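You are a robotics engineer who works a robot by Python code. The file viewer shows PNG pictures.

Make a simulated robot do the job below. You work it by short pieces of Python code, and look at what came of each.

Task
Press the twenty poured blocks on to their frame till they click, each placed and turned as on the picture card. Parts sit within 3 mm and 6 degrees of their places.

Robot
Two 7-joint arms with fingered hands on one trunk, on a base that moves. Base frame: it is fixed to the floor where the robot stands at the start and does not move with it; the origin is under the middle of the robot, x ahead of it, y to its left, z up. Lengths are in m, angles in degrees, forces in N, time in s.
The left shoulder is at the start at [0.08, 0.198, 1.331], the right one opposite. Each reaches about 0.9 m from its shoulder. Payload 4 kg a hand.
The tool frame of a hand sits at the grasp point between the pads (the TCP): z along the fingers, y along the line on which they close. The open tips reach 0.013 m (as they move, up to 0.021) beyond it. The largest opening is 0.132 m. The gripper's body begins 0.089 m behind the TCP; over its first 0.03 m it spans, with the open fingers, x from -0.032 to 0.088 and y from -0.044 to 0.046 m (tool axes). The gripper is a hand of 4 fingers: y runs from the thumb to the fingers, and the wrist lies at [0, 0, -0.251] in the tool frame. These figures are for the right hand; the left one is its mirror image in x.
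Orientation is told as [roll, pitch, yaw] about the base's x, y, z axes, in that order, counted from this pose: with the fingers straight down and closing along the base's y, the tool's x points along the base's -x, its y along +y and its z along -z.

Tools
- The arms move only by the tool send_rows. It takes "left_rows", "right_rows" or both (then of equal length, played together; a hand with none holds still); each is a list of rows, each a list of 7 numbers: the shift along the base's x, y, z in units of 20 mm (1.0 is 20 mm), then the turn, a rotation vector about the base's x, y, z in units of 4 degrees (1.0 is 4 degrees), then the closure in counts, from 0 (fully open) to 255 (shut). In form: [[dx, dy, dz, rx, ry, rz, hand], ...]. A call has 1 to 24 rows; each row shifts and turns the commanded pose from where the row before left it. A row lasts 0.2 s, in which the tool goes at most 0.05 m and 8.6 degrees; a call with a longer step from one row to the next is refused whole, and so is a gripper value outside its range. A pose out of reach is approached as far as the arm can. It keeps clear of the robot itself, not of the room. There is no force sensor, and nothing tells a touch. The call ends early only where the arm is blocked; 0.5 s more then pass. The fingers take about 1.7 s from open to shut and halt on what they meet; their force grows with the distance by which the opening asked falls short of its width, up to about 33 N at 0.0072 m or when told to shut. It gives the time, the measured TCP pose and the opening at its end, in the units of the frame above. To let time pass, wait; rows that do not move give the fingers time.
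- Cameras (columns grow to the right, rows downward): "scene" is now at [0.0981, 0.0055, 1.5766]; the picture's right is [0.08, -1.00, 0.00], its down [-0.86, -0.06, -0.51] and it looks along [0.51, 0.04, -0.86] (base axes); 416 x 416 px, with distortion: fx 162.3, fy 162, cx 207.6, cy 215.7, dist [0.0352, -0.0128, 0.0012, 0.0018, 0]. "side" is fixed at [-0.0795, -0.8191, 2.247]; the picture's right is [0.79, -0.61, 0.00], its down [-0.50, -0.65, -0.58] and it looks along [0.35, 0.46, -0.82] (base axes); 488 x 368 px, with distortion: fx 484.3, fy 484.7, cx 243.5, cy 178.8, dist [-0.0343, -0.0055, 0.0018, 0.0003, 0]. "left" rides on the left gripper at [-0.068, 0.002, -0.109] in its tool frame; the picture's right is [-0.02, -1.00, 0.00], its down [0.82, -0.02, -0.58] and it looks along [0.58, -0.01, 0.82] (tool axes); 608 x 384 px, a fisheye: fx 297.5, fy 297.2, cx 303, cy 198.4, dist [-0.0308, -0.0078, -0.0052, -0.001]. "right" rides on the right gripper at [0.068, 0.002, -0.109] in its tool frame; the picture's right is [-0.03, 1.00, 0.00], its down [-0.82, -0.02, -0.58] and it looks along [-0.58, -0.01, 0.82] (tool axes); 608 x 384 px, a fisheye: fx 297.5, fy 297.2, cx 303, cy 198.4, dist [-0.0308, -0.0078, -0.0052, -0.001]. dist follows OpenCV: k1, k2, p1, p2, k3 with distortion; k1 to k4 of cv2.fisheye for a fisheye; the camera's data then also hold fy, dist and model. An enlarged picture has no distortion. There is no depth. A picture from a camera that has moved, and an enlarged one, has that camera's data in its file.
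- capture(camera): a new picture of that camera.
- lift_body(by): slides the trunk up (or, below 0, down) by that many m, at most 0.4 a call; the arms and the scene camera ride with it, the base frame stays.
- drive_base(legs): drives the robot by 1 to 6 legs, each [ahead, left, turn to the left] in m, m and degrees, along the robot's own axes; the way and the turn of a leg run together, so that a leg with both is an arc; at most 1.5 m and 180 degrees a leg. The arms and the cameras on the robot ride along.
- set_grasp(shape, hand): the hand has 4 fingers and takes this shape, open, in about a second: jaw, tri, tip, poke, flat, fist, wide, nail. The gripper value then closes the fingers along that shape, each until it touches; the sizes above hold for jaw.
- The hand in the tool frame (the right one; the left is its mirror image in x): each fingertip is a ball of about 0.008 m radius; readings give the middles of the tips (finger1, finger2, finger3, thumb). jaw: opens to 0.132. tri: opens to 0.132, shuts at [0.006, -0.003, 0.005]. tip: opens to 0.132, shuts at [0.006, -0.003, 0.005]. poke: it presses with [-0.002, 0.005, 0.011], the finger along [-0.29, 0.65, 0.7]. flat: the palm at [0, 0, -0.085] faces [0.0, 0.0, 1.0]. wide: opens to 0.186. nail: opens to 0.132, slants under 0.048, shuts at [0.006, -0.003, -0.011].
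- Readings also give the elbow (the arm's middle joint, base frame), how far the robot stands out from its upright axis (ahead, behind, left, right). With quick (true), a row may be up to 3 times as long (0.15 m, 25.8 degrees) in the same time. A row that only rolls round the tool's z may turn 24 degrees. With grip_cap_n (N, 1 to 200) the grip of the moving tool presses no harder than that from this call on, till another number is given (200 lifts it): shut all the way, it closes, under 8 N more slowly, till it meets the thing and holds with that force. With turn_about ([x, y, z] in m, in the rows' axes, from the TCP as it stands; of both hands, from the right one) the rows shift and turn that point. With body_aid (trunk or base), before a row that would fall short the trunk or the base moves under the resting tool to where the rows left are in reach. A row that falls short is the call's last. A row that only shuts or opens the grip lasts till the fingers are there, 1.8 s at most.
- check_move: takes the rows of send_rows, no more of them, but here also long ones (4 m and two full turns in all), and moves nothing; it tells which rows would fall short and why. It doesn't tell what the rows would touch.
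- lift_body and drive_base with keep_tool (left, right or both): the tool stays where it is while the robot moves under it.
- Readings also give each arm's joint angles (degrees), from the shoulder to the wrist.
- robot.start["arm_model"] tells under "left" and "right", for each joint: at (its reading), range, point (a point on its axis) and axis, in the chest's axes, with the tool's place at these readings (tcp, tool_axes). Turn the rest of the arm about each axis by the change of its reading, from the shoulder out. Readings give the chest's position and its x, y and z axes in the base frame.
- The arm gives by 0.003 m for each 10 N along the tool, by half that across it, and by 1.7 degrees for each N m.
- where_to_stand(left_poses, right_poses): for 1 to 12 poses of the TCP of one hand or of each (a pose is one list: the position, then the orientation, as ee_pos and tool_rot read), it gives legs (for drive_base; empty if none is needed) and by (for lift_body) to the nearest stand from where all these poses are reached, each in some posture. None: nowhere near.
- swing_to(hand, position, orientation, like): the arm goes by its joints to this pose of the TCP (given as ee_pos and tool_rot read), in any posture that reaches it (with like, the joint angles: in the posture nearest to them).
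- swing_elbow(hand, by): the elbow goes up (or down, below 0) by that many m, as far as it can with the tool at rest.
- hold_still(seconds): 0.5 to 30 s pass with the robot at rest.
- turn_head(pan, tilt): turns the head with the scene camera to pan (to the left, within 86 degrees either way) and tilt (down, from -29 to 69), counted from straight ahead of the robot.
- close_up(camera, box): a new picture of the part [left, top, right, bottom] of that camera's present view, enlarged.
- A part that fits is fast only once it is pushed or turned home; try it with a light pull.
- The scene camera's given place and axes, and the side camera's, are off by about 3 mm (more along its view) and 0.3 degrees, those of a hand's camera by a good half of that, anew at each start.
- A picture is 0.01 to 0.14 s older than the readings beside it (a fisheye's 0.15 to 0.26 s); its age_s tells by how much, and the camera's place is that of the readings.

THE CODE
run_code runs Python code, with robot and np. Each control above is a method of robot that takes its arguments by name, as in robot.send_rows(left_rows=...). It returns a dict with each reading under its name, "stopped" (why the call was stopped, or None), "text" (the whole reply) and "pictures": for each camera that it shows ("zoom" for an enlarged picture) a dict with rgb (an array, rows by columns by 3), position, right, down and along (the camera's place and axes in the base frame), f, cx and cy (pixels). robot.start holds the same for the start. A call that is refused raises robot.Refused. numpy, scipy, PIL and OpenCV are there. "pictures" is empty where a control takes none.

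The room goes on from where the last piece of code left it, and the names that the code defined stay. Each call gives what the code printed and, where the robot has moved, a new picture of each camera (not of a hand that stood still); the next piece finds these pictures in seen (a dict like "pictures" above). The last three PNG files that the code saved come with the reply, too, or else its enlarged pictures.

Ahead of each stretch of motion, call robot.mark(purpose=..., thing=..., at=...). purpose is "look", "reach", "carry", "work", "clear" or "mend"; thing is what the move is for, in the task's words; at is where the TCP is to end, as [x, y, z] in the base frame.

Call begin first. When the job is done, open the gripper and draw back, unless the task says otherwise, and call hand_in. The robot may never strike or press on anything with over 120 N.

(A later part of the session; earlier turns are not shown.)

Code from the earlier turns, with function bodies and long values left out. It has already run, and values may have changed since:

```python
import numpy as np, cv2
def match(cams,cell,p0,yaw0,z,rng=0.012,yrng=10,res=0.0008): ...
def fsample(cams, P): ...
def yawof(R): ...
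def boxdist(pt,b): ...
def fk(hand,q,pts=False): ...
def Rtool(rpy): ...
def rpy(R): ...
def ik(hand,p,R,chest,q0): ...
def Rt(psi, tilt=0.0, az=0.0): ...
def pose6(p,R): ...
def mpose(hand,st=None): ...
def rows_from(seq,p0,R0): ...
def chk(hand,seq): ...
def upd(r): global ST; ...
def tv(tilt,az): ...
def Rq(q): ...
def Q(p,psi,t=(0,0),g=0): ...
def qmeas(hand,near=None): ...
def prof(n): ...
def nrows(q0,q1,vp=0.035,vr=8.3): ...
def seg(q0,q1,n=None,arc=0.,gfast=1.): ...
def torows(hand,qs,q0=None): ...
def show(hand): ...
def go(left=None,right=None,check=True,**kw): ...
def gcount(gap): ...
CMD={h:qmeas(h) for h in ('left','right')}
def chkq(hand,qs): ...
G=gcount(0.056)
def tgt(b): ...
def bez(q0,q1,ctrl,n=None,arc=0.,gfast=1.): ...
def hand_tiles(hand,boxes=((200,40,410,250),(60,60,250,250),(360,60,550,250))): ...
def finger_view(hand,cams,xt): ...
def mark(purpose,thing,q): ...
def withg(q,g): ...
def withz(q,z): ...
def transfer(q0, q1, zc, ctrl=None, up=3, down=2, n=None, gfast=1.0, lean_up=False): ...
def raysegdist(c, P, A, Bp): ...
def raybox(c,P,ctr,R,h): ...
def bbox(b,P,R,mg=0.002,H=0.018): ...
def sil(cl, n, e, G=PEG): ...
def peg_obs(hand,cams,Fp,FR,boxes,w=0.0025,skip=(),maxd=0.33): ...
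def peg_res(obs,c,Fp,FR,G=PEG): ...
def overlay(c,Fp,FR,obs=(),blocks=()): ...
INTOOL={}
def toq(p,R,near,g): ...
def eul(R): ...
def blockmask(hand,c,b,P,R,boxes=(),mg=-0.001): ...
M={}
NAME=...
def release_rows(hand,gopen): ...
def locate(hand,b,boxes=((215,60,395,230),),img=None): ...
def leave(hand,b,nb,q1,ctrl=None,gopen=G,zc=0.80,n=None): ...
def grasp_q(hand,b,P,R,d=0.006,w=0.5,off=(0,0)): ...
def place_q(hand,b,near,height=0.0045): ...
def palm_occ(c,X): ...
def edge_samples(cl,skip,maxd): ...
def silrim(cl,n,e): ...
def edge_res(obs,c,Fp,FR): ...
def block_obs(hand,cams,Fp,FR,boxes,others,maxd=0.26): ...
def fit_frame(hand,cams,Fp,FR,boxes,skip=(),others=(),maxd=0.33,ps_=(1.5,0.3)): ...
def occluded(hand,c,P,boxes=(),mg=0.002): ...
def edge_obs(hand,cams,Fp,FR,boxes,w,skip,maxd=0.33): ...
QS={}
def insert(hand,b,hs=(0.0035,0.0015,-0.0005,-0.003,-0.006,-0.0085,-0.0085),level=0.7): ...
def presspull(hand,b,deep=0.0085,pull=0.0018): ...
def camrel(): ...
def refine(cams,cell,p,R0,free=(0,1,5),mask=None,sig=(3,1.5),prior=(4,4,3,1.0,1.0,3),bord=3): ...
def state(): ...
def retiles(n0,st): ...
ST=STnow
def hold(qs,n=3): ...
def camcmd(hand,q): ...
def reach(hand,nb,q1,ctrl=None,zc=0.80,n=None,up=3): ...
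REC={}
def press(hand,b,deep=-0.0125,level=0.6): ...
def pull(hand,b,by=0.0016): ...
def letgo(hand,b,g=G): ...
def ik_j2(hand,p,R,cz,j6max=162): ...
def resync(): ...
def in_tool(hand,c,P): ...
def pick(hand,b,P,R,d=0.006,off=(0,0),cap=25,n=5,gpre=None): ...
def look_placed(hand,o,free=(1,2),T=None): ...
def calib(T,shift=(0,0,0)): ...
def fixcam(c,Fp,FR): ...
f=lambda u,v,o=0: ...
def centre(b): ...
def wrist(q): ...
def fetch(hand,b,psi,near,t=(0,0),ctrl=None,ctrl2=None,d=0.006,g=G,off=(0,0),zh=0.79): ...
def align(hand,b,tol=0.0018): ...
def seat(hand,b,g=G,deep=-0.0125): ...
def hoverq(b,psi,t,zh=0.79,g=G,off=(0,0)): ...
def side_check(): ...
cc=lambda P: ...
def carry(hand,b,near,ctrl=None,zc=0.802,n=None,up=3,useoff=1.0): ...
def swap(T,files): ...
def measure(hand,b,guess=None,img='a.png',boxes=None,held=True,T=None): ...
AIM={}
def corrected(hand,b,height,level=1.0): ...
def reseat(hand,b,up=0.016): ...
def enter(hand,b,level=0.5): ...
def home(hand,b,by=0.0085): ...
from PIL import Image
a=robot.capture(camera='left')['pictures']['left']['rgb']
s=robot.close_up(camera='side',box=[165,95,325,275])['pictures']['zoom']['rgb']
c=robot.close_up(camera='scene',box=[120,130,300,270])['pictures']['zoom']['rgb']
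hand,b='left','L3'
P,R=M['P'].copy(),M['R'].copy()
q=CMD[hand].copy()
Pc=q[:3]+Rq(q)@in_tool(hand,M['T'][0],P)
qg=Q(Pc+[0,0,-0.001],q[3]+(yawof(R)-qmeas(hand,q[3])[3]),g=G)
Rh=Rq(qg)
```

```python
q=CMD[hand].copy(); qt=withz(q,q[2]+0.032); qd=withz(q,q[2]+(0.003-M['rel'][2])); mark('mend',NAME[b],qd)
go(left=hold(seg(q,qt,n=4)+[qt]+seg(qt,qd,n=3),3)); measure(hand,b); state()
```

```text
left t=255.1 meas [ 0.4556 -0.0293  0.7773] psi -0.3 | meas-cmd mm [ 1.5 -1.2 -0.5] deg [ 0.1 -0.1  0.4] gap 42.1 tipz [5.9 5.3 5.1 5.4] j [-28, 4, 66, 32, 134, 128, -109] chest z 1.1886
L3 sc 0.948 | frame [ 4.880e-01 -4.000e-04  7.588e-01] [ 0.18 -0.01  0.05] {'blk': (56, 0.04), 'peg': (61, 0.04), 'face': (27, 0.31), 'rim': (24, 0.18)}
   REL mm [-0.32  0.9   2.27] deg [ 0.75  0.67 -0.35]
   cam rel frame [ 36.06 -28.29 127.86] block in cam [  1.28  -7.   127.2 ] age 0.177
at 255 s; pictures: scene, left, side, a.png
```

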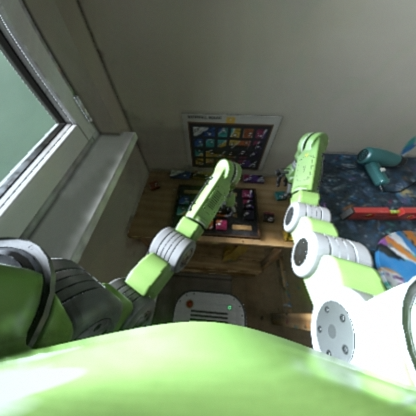

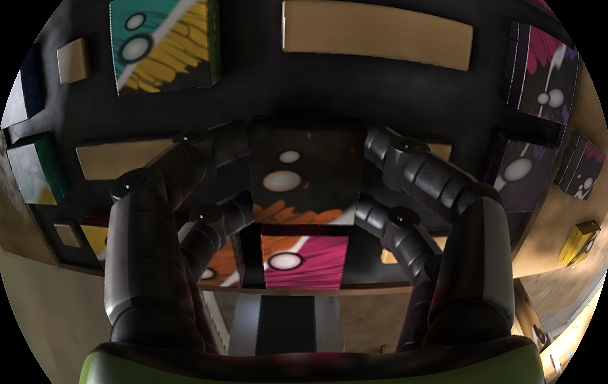

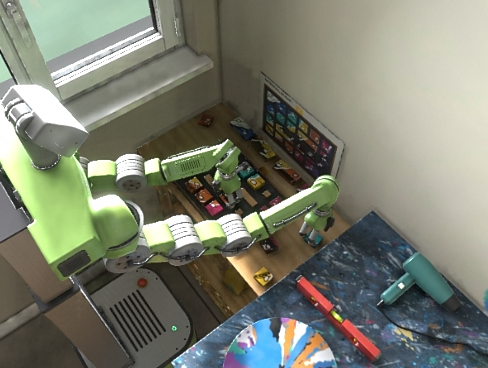

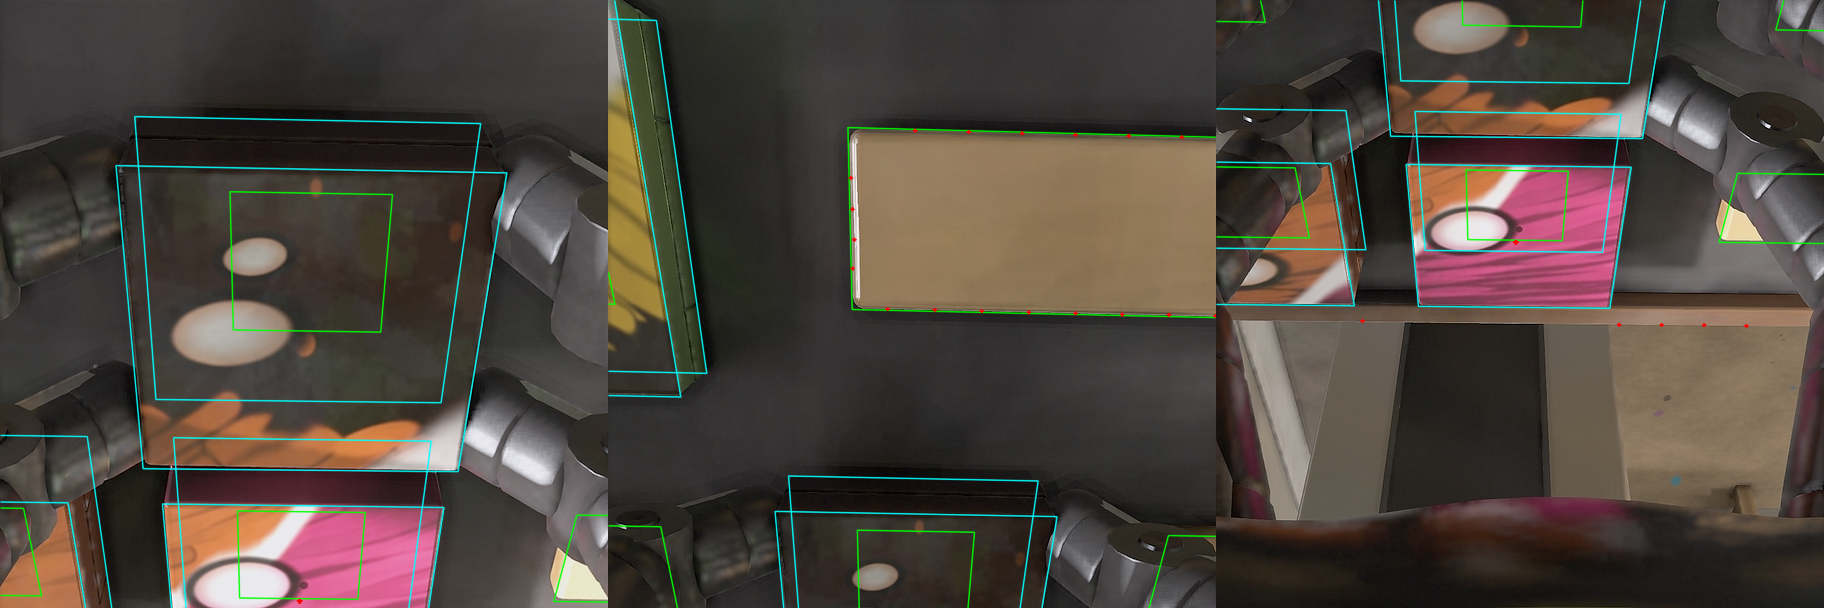

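```python
AIM['L3']=np.array([-0.00055,0.00025])
press(hand,b,deep=-0.013,level=0.0); state()
```

```text
left t=256.8 meas [ 0.4552 -0.031   0.7678] psi 0.3 | meas-cmd mm [ 1.3 -2.3  5.3] deg [0.4 0.  0. ] gap 42.3 tipz [5.9 5.3 5.1 5.4] j [-28, 5, 64, 32, 135, 126, -107] chest z 1.1891
L3 sc 0.957 | frame [4.894e-01 2.000e-04 7.594e-01] [ 0.08  0.07 -0.02] {'blk': (56, 0.06), 'peg': (59, 0.05), 'face': (26, 0.35), 'rim': (15, 0.15)}
   REL mm [-0.25  0.32 -6.93] deg [0.92 0.33 0.17]
   cam rel frame [ 35.54 -28.59 118.32] block in cam [  1.1   -6.55 126.7 ] age 0.177
at 257 s; pictures: scene, left, side, a.png
```

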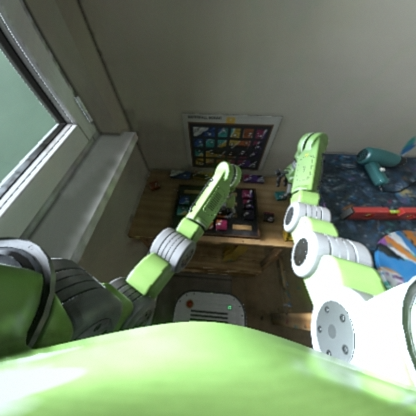

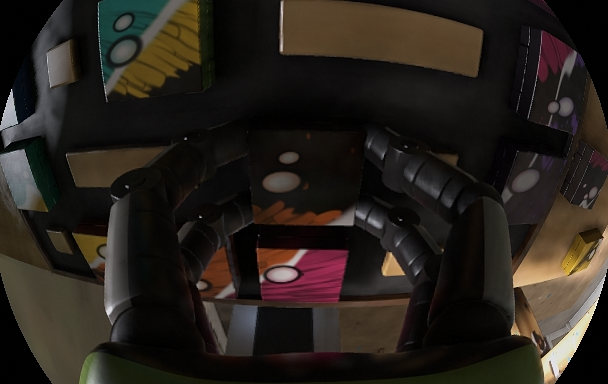

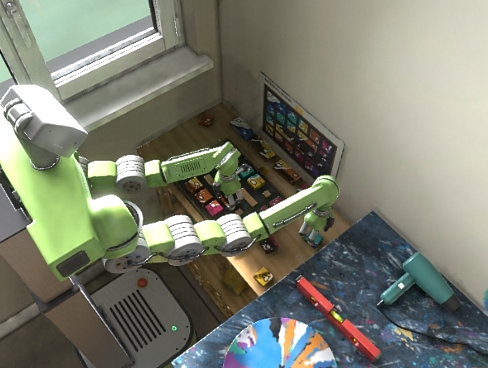

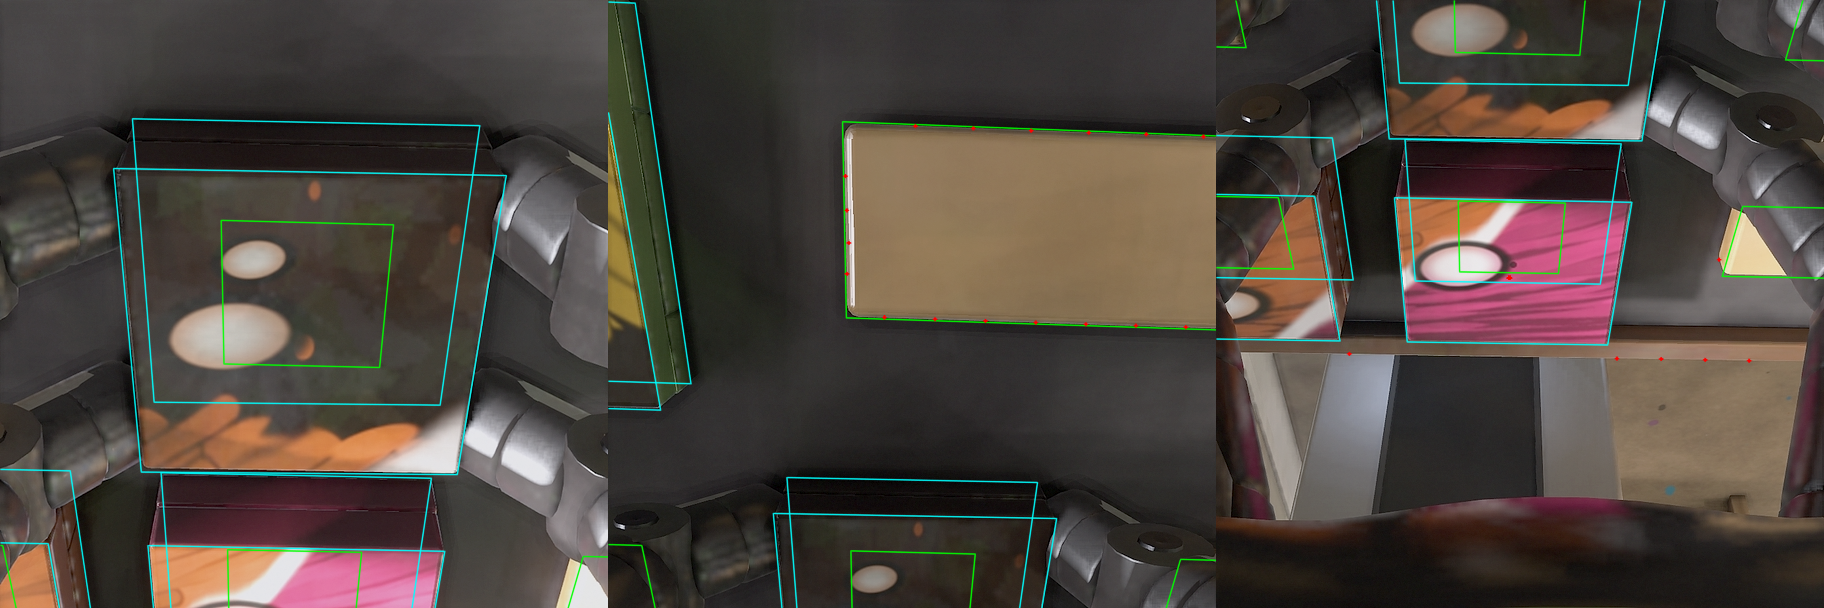

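```python
try:
    pull(hand,b,by=0.0008)
except AssertionError as e: print(e)
state()
```

```text
left t=257.9 meas [ 0.4554 -0.03    0.7672] psi 0.1 | meas-cmd mm [ 1.5 -1.3 -1.8] deg [0.2 0.1 0.3] gap 42.3 tipz [5.9 5.3 5.1 5.4] j [-28, 4, 65, 32, 135, 127, -107] chest z 1.1896
L3 sc 0.957 | frame [ 4.887e-01 -7.000e-04  7.594e-01] [0.05 0.12 0.23] {'blk': (56, 0.04), 'peg': (58, 0.05), 'face': (26, 0.33), 'rim': (23, 0.16)}
   REL mm [-0.3   0.38 -6.95] deg [0.94 0.41 0.12]
   cam rel frame [ 35.94 -28.45 118.67] block in cam [  1.3   -6.98 127.22] age 0.177
at 258 s; pictures: scene, side, a.png
```

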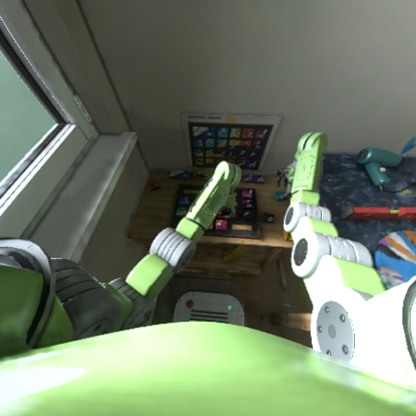

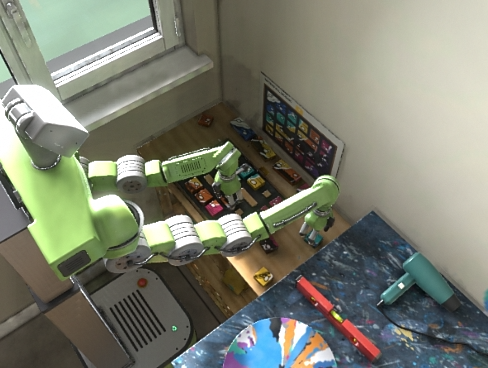

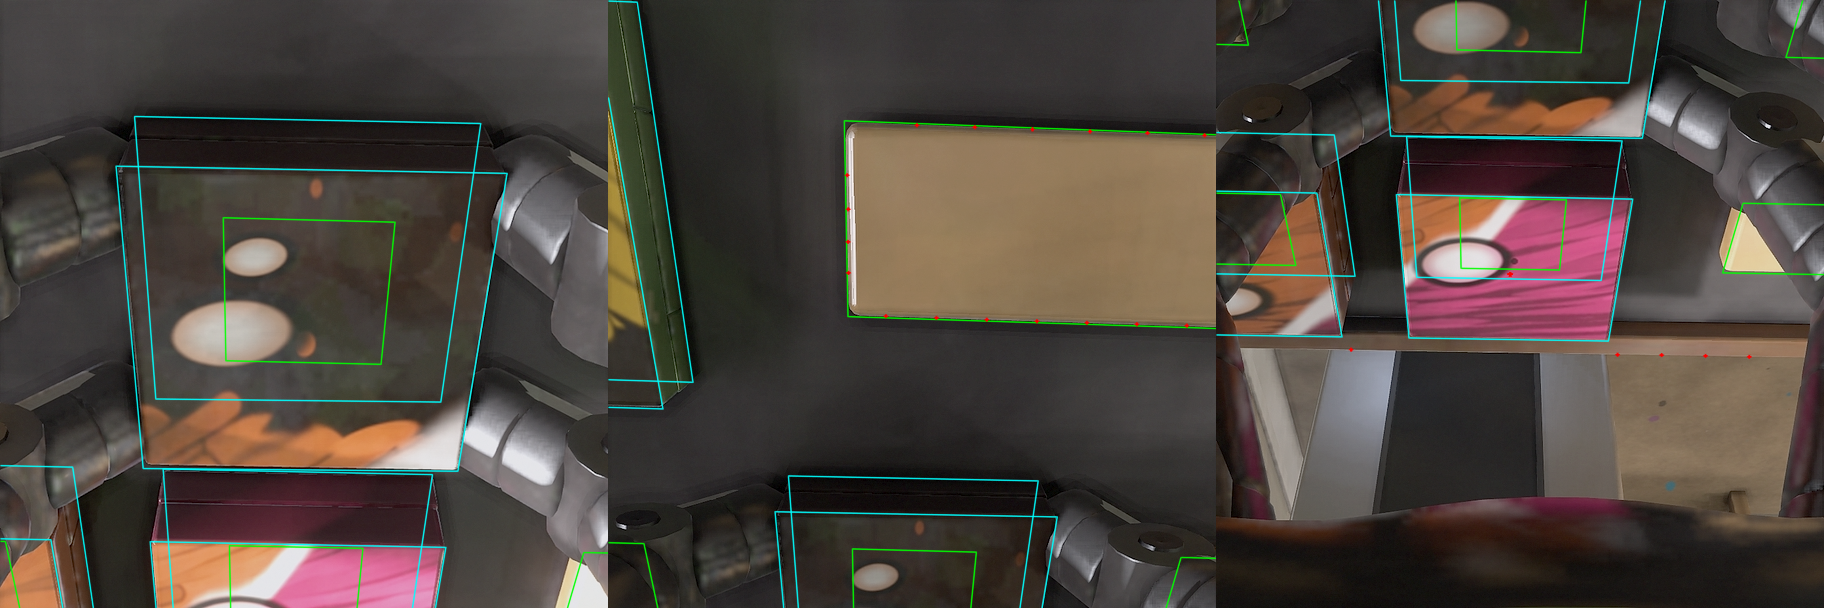

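```python
q=withz(CMD[hand],CMD[hand][2]+0.0013); mark('work',NAME[b],q)
go(left=hold([q],3)); measure(hand,b); state(); REC[b].update(pulled=M['rel'].copy(),camU=camrel()[2])
assert M['rel'][2]<REC[b]['pressed'][2]+0.00045,'came up'
letgo(hand,b); state()
```

```text
left t=258.8 meas [ 0.4548 -0.0303  0.7702] psi 0.1 | meas-cmd mm [ 0.9 -1.6 -0.1] deg [ 0.2 -0.   0.3] gap 42.3 tipz [5.9 5.3 5.1 5.4] j [-28, 4, 65, 32, 135, 127, -107] chest z 1.1897
L3 sc 0.955 | frame [4.886e-01 5.000e-04 7.593e-01] [ 0.1   0.02 -0.01] {'blk': (56, 0.06), 'peg': (58, 0.05), 'face': (27, 0.31), 'rim': (15, 0.2)}
   REL mm [-0.2   0.78 -4.01] deg [0.7  0.5  0.13]
   cam rel frame [ 35.91 -27.89 121.23] block in cam [  1.21  -6.9  126.81] age 0.178
Traceback (most recent call last):
  File "code103", line 3, in <module>
    assert M['rel'][2]<REC[b]['pressed'][2]+0.00045,'came up'
           ^^^^^^^^^^^^^^^^^^^^^^^^^^^^^^^^^^^^^^^^
AssertionError: came up
at 259 s; pictures: scene, side, a.png
```

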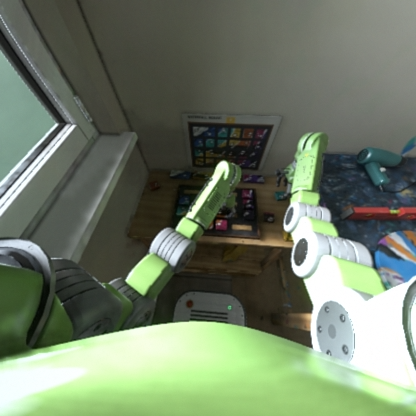

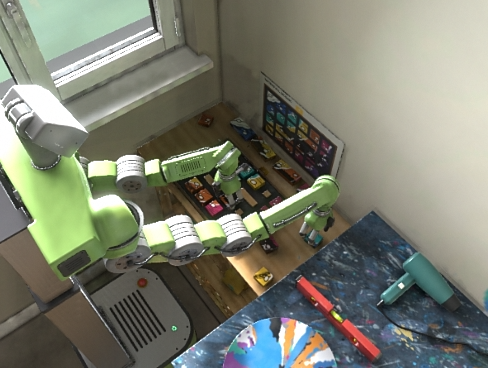

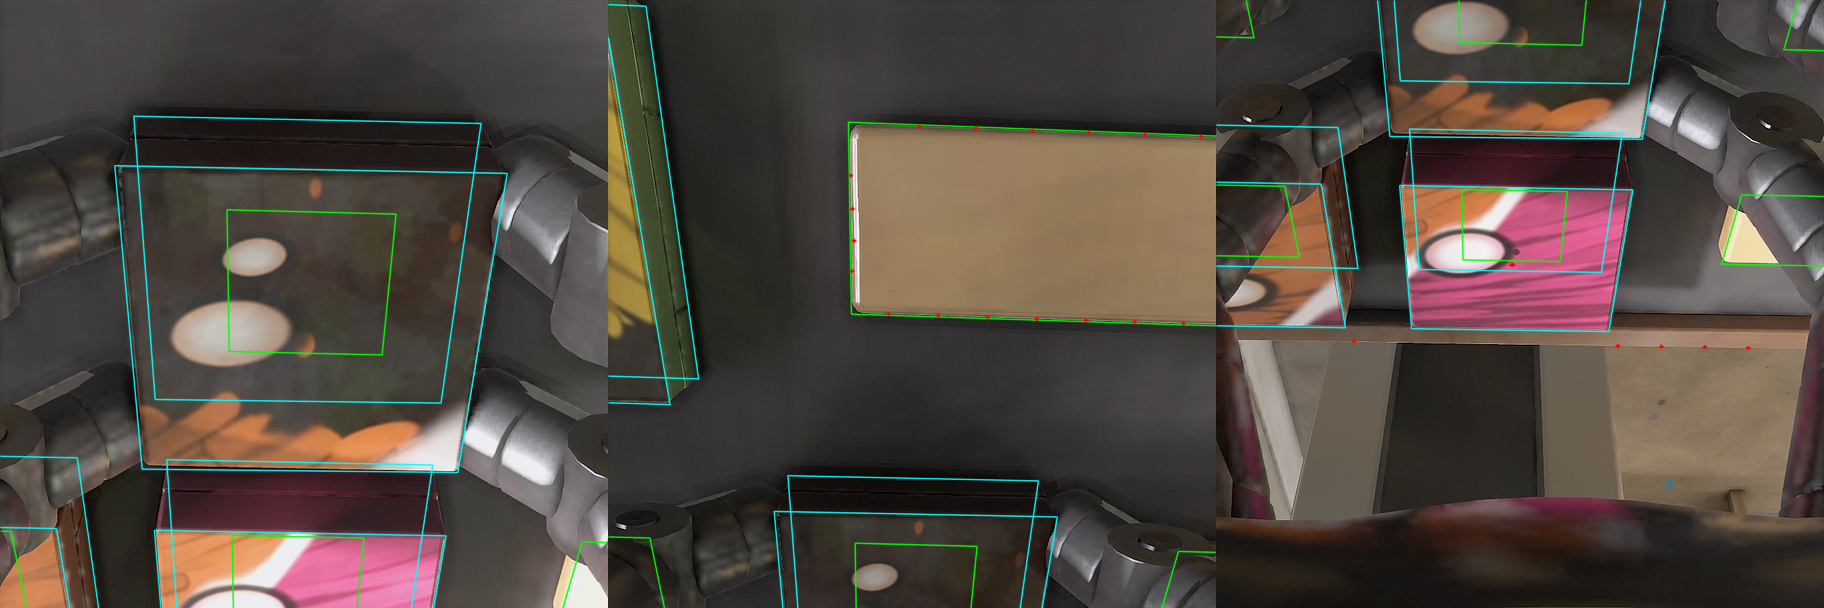

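```python
q=CMD[hand].copy(); qt=withz(q,q[2]+0.028); qd=withz(q,q[2]+(0.003-M['rel'][2])); mark('mend',NAME[b],qd)
go(left=hold(seg(q,qt,n=4)+[qt]+seg(qt,qd,n=3),3)); measure(hand,b); state()
AIM['L3']=np.array([-0.0004,0.0003])
press(hand,b,deep=-0.013,level=0.0); state()
q=withz(QS[b],0.7684); mark('work',NAME[b],q)
go(left=hold([withz(q,(q[2]+CMD[hand][2])/2),q],3)); measure(hand,b); REC[b].update(pulled=M['rel'].copy(),camU=camrel()[2]); state()
assert M['rel'][2]<REC[b]['pressed'][2]+0.00045,'came up'
letgo(hand,b); state()
```

```text
left t=261.1 meas [ 0.4548 -0.0321  0.7768] psi 0.2 | meas-cmd mm [ 0.9 -3.4 -0.5] deg [ 0.3 -0.2  0.4] gap 42.3 tipz [5.9 5.3 5.1 5.4] j [-28, 5, 66, 32, 134, 129, -108] chest z 1.1896
L3 sc 0.949 | frame [4.882e-01 2.000e-04 7.589e-01] [0.08 0.08 0.04] {'blk': (56, 0.03), 'peg': (63, 0.04), 'face': (28, 0.3), 'rim': (26, 0.18)}
   REL mm [-0.31 -0.07  2.45] deg [0.66 0.54 0.21]
   cam rel frame [ 36.08 -28.68 127.8 ] block in cam [  1.25  -6.93 127.04] age 0.178
left t=262.8 meas [ 0.4541 -0.0309  0.7679] psi 0.0 | meas-cmd mm [ 0.3 -2.6  6. ] deg [0.3 0.1 0. ] gap 42.3 tipz [5.9 5.3 5.1 5.4] j [-28, 5, 64, 33, 135, 127, -107] chest z 1.1889
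L3 sc 0.958 | frame [ 0.4891 -0.0009  0.7595] [0.07 0.03 0.07] {'blk': (56, 0.07), 'peg': (59, 0.05), 'face': (25, 0.34), 'rim': (25, 0.15)}
   REL mm [-0.08  0.33 -6.73] deg [0.96 0.17 0.16]
   cam rel frame [ 35.5  -28.93 118.33] block in cam [  1.16  -6.49 126.44] age 0.178
left t=263.9 meas [ 0.4542 -0.03    0.7679] psi -0.0 | meas-cmd mm [ 0.4 -1.7 -0.5] deg [0.3 0.1 0.1] gap 42.3 tipz [5.9 5.3 5.1 5.4] j [-28, 4, 64, 33, 135, 127, -107] chest z 1.1883
L3 sc 0.957 | frame [ 0.4891 -0.0008  0.7595] [0.05 0.03 0.05] {'blk': (56, 0.07), 'peg': (58, 0.06), 'face': (27, 0.36), 'rim': (24, 0.15)}
   REL mm [-0.18  0.35 -6.82] deg [0.94 0.23 0.18]
   cam rel frame [ 35.48 -28.69 118.83] block in cam [  1.35  -6.93 126.96] age 0.178
left t=265.1 meas [ 0.455  -0.0293  0.7696] psi -0.0 | meas-cmd mm [ 1.2 -1.   1.2] deg [0.3 0.1 0.1] gap 55.8 tipz [5.7 5.  5.7 4.8] j [-28, 4, 64, 33, 135, 127, -107] chest z 1.1883
L3 sc 0.958 | frame [ 4.896e-01 -1.000e-04  7.597e-01] [0.17 0.06 0.08] {'blk': (56, 0.08), 'peg': (58, 0.06), 'face': (26, 0.35), 'rim': (17, 0.16)}
   REL mm [-0.18  0.31 -6.83] deg [0.88 0.19 0.2 ]
== L3 pressed -6.73 pulled -6.82 free -6.83 spring 0.58
   cam rel frame [ 35.48 -28.83 119.41] block in cam [  1.3   -7.31 127.43] age 0.178
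at 265 s; pictures: scene, left, side, a.png
```

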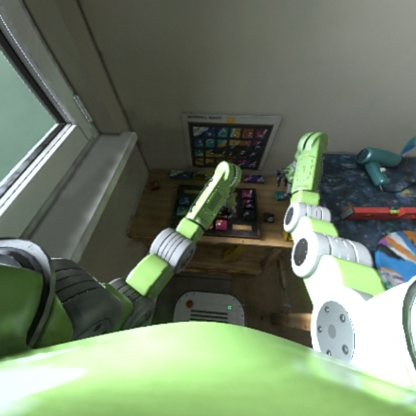

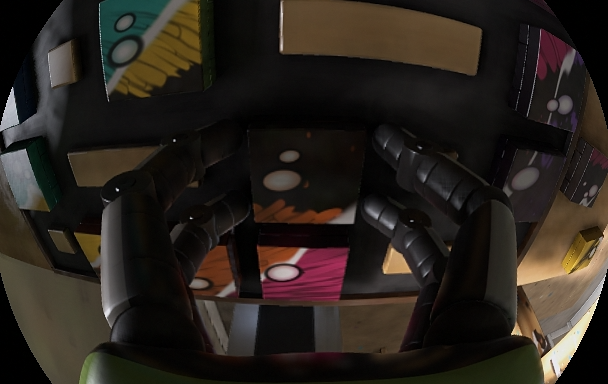

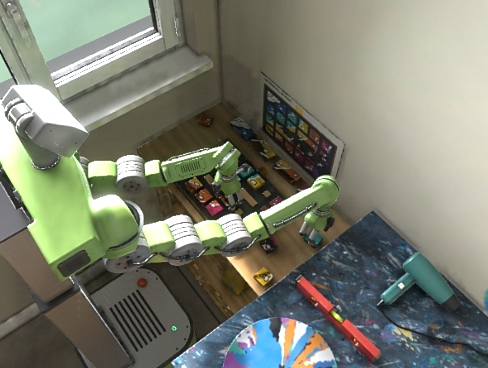

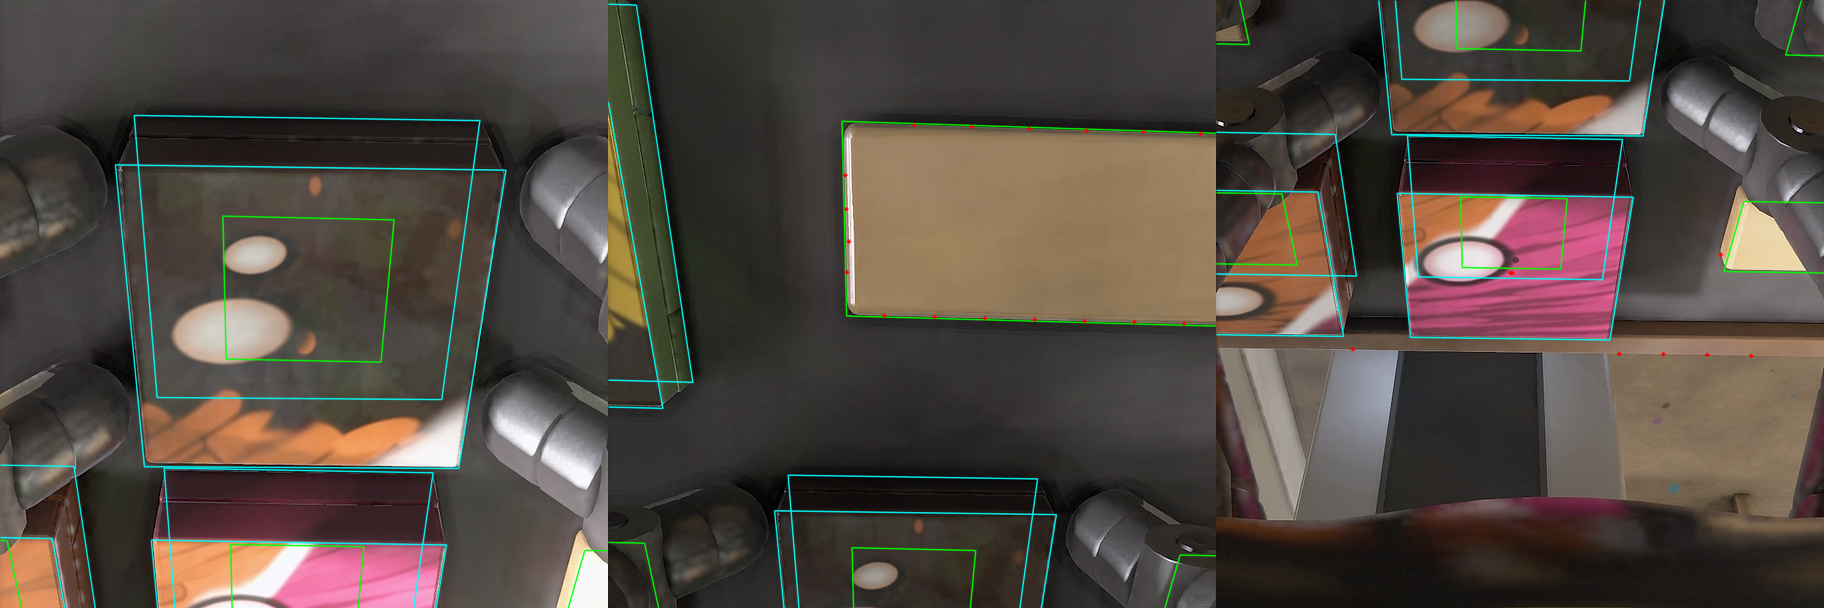

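```python
import types
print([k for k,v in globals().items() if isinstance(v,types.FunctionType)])
am=robot.start['arm_model']
for h in ('left','right'):
    print(h, am[h].keys() if hasattr(am[h],'keys') else type(am[h]))
print(am['left'])
print({k:v for k,v in ST.items() if k not in('pictures','text')})
```

```text
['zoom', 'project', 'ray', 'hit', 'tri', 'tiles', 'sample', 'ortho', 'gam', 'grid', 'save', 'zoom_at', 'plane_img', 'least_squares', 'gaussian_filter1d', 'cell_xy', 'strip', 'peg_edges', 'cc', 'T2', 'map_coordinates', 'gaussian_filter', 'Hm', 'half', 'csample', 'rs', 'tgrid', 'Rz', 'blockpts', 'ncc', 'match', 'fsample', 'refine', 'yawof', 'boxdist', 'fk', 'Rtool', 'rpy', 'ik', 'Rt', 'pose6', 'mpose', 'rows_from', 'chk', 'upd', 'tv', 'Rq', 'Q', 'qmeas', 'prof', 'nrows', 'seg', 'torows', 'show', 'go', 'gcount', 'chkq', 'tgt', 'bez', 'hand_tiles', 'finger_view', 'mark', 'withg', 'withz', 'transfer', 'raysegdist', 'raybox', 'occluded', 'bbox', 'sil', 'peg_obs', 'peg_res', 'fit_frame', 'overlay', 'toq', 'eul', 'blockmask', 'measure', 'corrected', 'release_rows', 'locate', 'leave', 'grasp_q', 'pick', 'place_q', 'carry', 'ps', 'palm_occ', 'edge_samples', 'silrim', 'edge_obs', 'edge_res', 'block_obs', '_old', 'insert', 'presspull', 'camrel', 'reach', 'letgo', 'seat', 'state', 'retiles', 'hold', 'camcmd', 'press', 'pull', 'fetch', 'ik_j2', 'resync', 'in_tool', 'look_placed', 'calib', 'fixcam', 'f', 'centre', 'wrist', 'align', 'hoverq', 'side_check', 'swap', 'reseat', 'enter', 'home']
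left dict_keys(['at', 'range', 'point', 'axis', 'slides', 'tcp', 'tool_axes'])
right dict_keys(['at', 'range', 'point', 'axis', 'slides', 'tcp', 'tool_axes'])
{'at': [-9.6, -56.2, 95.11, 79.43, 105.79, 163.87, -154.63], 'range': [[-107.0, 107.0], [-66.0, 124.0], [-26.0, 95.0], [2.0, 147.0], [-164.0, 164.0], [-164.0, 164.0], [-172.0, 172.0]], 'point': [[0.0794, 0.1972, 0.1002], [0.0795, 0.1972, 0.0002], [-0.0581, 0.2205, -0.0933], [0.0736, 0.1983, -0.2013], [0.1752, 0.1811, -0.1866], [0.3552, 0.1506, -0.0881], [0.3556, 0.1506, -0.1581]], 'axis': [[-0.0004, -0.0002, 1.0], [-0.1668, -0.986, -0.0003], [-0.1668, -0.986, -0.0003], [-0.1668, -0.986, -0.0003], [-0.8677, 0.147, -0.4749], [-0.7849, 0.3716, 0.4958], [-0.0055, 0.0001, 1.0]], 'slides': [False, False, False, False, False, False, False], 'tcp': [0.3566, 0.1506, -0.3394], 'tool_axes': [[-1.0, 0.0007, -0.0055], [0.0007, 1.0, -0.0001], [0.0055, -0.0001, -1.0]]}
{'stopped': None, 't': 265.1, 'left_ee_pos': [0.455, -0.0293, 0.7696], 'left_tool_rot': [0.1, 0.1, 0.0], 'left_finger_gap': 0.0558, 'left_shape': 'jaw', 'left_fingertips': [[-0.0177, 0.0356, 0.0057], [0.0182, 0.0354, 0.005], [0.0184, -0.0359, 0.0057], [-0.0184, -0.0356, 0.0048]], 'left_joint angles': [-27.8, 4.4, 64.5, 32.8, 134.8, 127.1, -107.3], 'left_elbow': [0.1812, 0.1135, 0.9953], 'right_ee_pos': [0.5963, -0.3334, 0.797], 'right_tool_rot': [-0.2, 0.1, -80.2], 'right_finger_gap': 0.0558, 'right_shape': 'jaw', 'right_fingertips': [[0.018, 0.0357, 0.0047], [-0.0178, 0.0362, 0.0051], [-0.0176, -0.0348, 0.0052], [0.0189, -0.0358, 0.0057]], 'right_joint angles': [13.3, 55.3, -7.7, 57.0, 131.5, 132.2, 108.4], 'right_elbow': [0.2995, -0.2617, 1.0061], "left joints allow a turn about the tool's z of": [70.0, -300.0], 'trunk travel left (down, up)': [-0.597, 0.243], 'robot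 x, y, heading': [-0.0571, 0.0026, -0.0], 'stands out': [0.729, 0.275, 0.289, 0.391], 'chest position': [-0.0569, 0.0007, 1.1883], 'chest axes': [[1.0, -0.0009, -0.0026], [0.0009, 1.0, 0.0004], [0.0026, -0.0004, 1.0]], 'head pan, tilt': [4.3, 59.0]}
at 265 s; pictures: none, as the robot has not moved
```

```python
def simj(hand,qs,dx=0,j0=None):
    j=np.array(j0 if j0 is not None else ST[hand+'_joint angles'],float); ch=np.array(ST['chest position'])+[dx,0,0]; out=[]
    for q in qs:
        j,e=ik(hand,q[:3],Rq(q),ch,j); out.append((j.copy(),e))
    return out
def shift(qs,dx):
    o=[q.copy() for q in qs]
    for q in o: q[0]-=dx
    return o
q0=CMD['left'].copy(); qu=withz(q0,0.81)
for psi in (-60.2,299.8):
  for tl in (10,):
    qh=hoverq('L1',psi,tv(tl,299.8)); print('wrist',wrist(qh).round(3), 'wrist at grip',wrist(withz(qh,0.757)).round(3))
    qp=Q([*tgt('L1'),0.775],psi-29.8,tv(tl,270),g=G)
    for dx in (0,0.06):
        path=[qu]+seg(qu,withz(qh,0.81),n=8)+[withz(qh,0.757)]+seg(withz(qh,0.81),withz(qp,0.81),n=6)+[qp]
        print(psi,dx,chkq('left',shift(path,dx)))
        r=simj('left',path,dx); print('   ',r[9][0].round(),round(r[9][1],1),r[-1][0].round(),round(r[-1][1],1))
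```

```text
wrist [0.641 0.307 1.037] wrist at grip [0.641 0.307 1.004]
-60.2 0 left hand would fall short: row 7, 8, 9, 10, 11, 12, 13, 14, 15, 16, 17 (row 7: joint 4, 7 at its end (1 is at the shoulder); short by 0.055 m and 8.0 degrees; no clear posture reaches the last pose from here; it does with the base 0.1 m ahead and 0.0 to the left; it does with the tool turned by [0.0, -30.0, -5.0] degrees about the base axes)
    [   8.   91.  -26.    2.  144.   79. -172.] 24.9 [ -31.   81.  -12.    6.  144.   90. -172.] 21.5
-60.2 0.06 left hand would fall short: row 7, 8, 9, 10, 11, 12, 13, 14, 15, 16, 17 (row 7: joint 4, 7 at its end (1 is at the shoulder); short by 0.067 m and 10.0 degrees; another posture of the arm reaches the last pose)
    [   6.   32.   49.    2.  133.   99. -172.] 61.3 [ -34.   93.  -26.    2.  145.   90. -170.] 2.8
wrist [0.641 0.307 1.037] wrist at grip [0.641 0.307 1.004]
299.8 0 left hand would fall short: row 10, 15, 16, 17 (row 10: the arm is stretched; short by 0.027 m and 0.0 degrees; no clear posture reaches the last pose from here; it does with the base 0.1 m ahead and 0.0 to the left; it does with the tool turned by [0.0, -30.0, -5.0] degrees about the base axes)
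    [ 10.  74. -12.  19. 140. 100. 171.] 4.8 [-30.  69. -12.  33. 136. 111. 172.] 22.8
299.8 0.06 every row is in reach
    [ 11.  46.  -2.  58. 121. 133. 147.] 0.0 [-34.  57.  -4.  43. 126. 127. 167.] 0.0
at 265 s; pictures: scene, side
```

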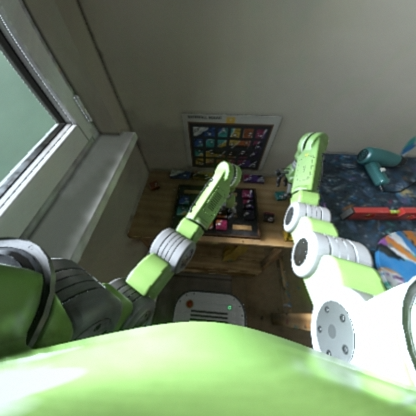

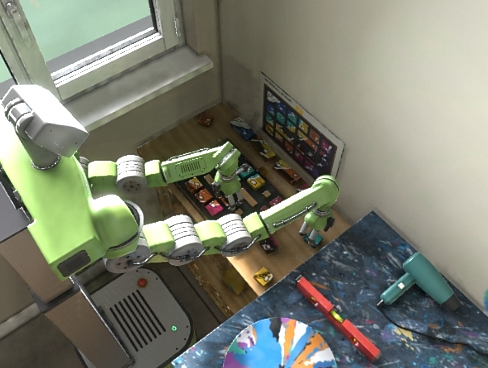

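```python
q1=hoverq('L1',299.8,tv(10,299.8),zh=0.795); q1[0]-=0.06
path=transfer(CMD['left'].copy(),q1,0.803,down=1)
print(len(path), np.array([wrist(q) for q in path])[:,1].max())
robot.mark(purpose='reach',thing=NAME['L1'],at=[round(float(v),4) for v in q1[:3]+[0.06,0,0]])
go(left=path)
r=upd(robot.drive_base(legs=[[0.06,0,0]],keep_tool='right')); print(r['text'][:300]); resync()
```

```text
42 0.30682449741694445
left t=274.4 meas [0.5624 0.3447 0.794 ] psi 300.1 | meas-cmd mm [ 2.9  0.1 -1. ] deg [0.3 0.1 0. ] gap 55.8 tipz [5.7 5.  5.7 4.8] j [11, 45, 4, 59, 114, 143, 140] chest z 1.1890
t: 276.3
left_ee_pos: [0.6218, 0.3444, 0.7943]
left_tool_rot: [0.1, 10.1, -59.9]
left_finger_gap: 0.0558
left_shape: jaw
left_fingertips: [[-0.0177, 0.0356, 0.0057], [0.0182, 0.0354, 0.005], [0.0184, -0.0359, 0.0057], [-0.0184, -0.0356, 0.0048]]
left_joint angles: [10.9, 44.8, 4.0, 58.8, 113.5, 143.
left t=276.3 meas [0.6218 0.3444 0.7943] psi 300.1 | meas-cmd mm [0. 0. 0.] deg [0. 0. 0.] gap 55.8 tipz [5.7 5.  5.7 4.8] j [11, 45, 4, 59, 114, 143, 140] chest z 1.1887
right t=276.3 meas [ 0.5956 -0.3327  0.7962] psi -80.2 | meas-cmd mm [0. 0. 0.] deg [0. 0. 0.] gap 55.8 tipz [4.7 5.1 5.2 5.7] j [15, 39, 1, 76, 114, 155, 90] chest z 1.1887
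[-0.0009, -0.0013, -0.0]
at 276 s; pictures: scene, left, side
```

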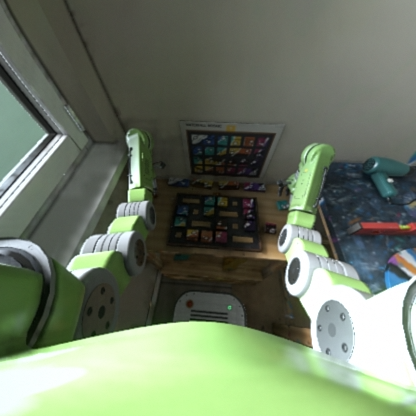

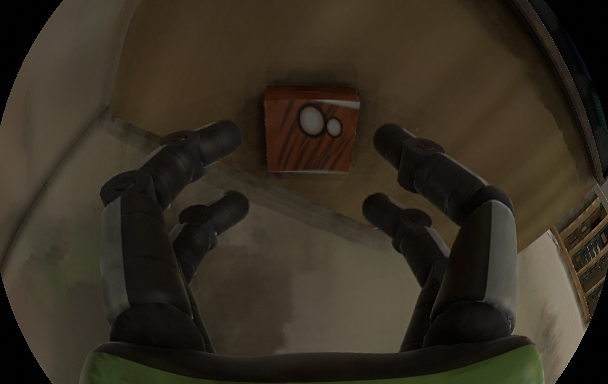

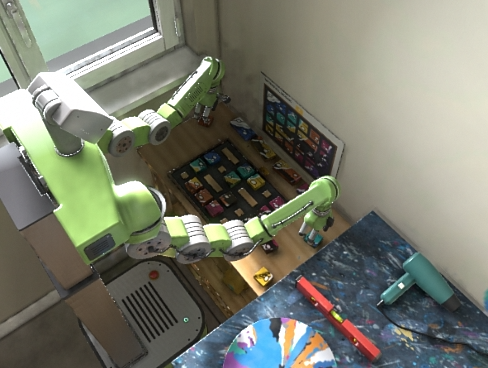

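```python
T=side_check()
Pl,Rl,scl=locate('left','L1',img='l.png')
Pr,Rr,scr=locate('right','R1',img='r.png')
s=robot.close_up(camera='side',box=[165,125,315,245])['pictures']['zoom']['rgb']; Image.fromarray(s).save('s.png')
q0=CMD['right'].copy(); qg=withz(q0,0.757); qp=Q([*tgt('R1'),0.775],90,g=G)
path=[qg,withz(q0,0.802)]+seg(withz(q0,0.802),withz(qp,0.802),n=6)+[qp]
print(chkq('right',path)); r=simj('right',path); print(r[0][0].round(),r[-1][0].round())
```

```text
R5 [-0.75 -0.7 ] 0.2 (0.99)
R3 [-0.52 -0.69] 0.1 (0.96)
R6 [-0.91 -0.3 ] -0.0 (0.99)
L8 [-0.59 -0.84] -0.0 (0.99)
L7 [-0.65 -0.76] -0.0 (0.99)
L4 [-0.62 -0.33] -0.1 (0.98)
L5 [-0.28 -0.91] 0.2 (1.00)
L2 [-0.52 -1.09] -0.1 (1.00)
L3 [-0.72 -0.57] 0.4 (0.99)
L1 at [0.6185 0.3444 0.7598] d [-0.7 -1. ] yaw 29.9 (29.8) sc 0.972
R1 at [ 0.5967 -0.3355  0.7568] d [-0.6 -2. ] yaw -170.6 (-170.3) sc 0.984
every row is in reach
[ 15.  39.  -3.  74. 125. 141. 101.] [-34.  25.  30.  53. 128. 138. -18.]
at 276 s; pictures: scene, side, l.png, r.png, s.png
```

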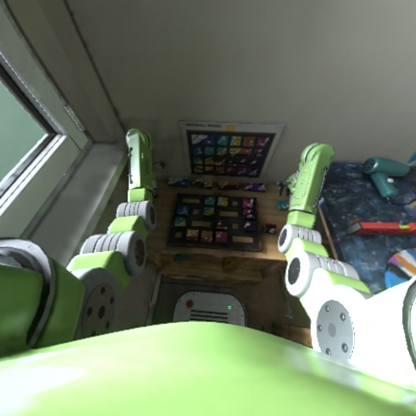

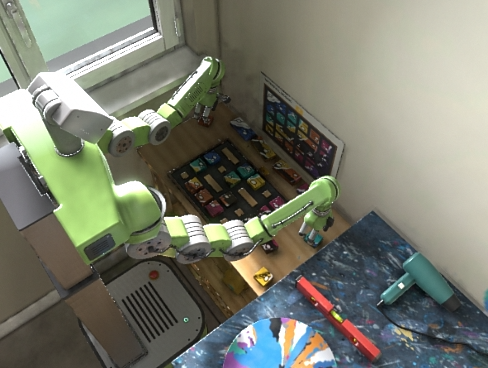

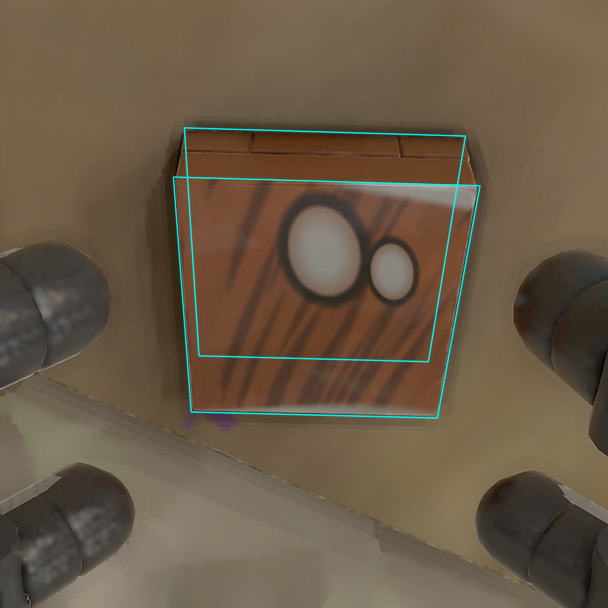

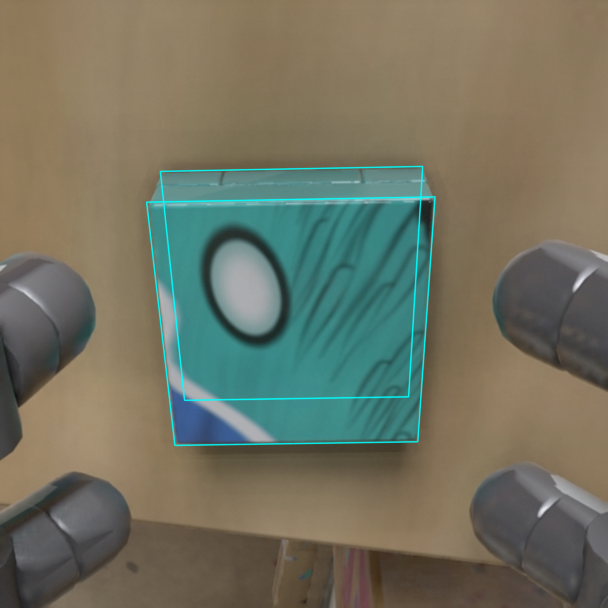

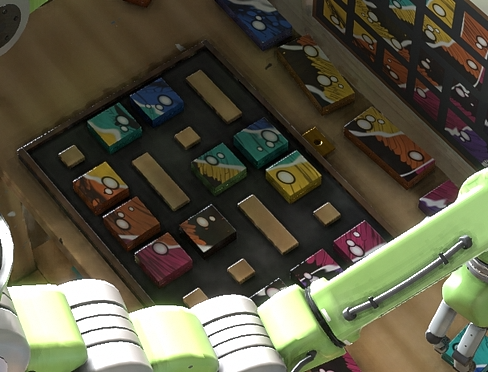

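```python
def seat(hand,b,g=G,deep=-0.0125,by=0.0011): align(hand,b); press(hand,b,deep); pull(hand,b,by); letgo(hand,b,g)
hand,b='right','R1'
pick(hand,b,Pr,Rr,n=4); centre(b); carry(hand,b,90); state()
```

```text
block in command coordinates [ 0.5953 -0.3346  0.7575] dyaw -0.3
right t=278.6 meas [ 0.5948 -0.3331  0.7569] psi -80.2 | meas-cmd mm [-0.5  1.5  0.2] deg [0.3 0.  0. ] gap 44.2 tipz [3.2 4.2 4.  3.8] j [15, 39, -4, 75, 125, 142, 100] chest z 1.1887
right t=285.8 meas [0.5196 0.0968 0.7805] psi 90.0 | meas-cmd mm [-0.3 -0.7  1.2] deg [-0.1 -0.   0.1] gap 44.3 tipz [3.2 4.2 4.  3.9] j [-34, 20, 40, 45, 130, 134, -16] chest z 1.1899
R1 sc 0.977 | frame [0.4893 0.0017 0.7584] [-0.08  0.06 -0.1 ] {'blk': (64, 0.05), 'peg': (18, 0.07), 'face': (10, 0.46), 'rim': (21, 0.3)}
   REL mm [-0.32  0.08  5.49] deg [-0.19  0.65 -0.29]
   in tool [-0.4 -0.3 -1.7]
   cam rel frame [ 29.65  27.48 131.36] block in cam [ -0.4   -6.1  127.75] age 0.196
at 286 s; pictures: scene, right, side, a.png
```

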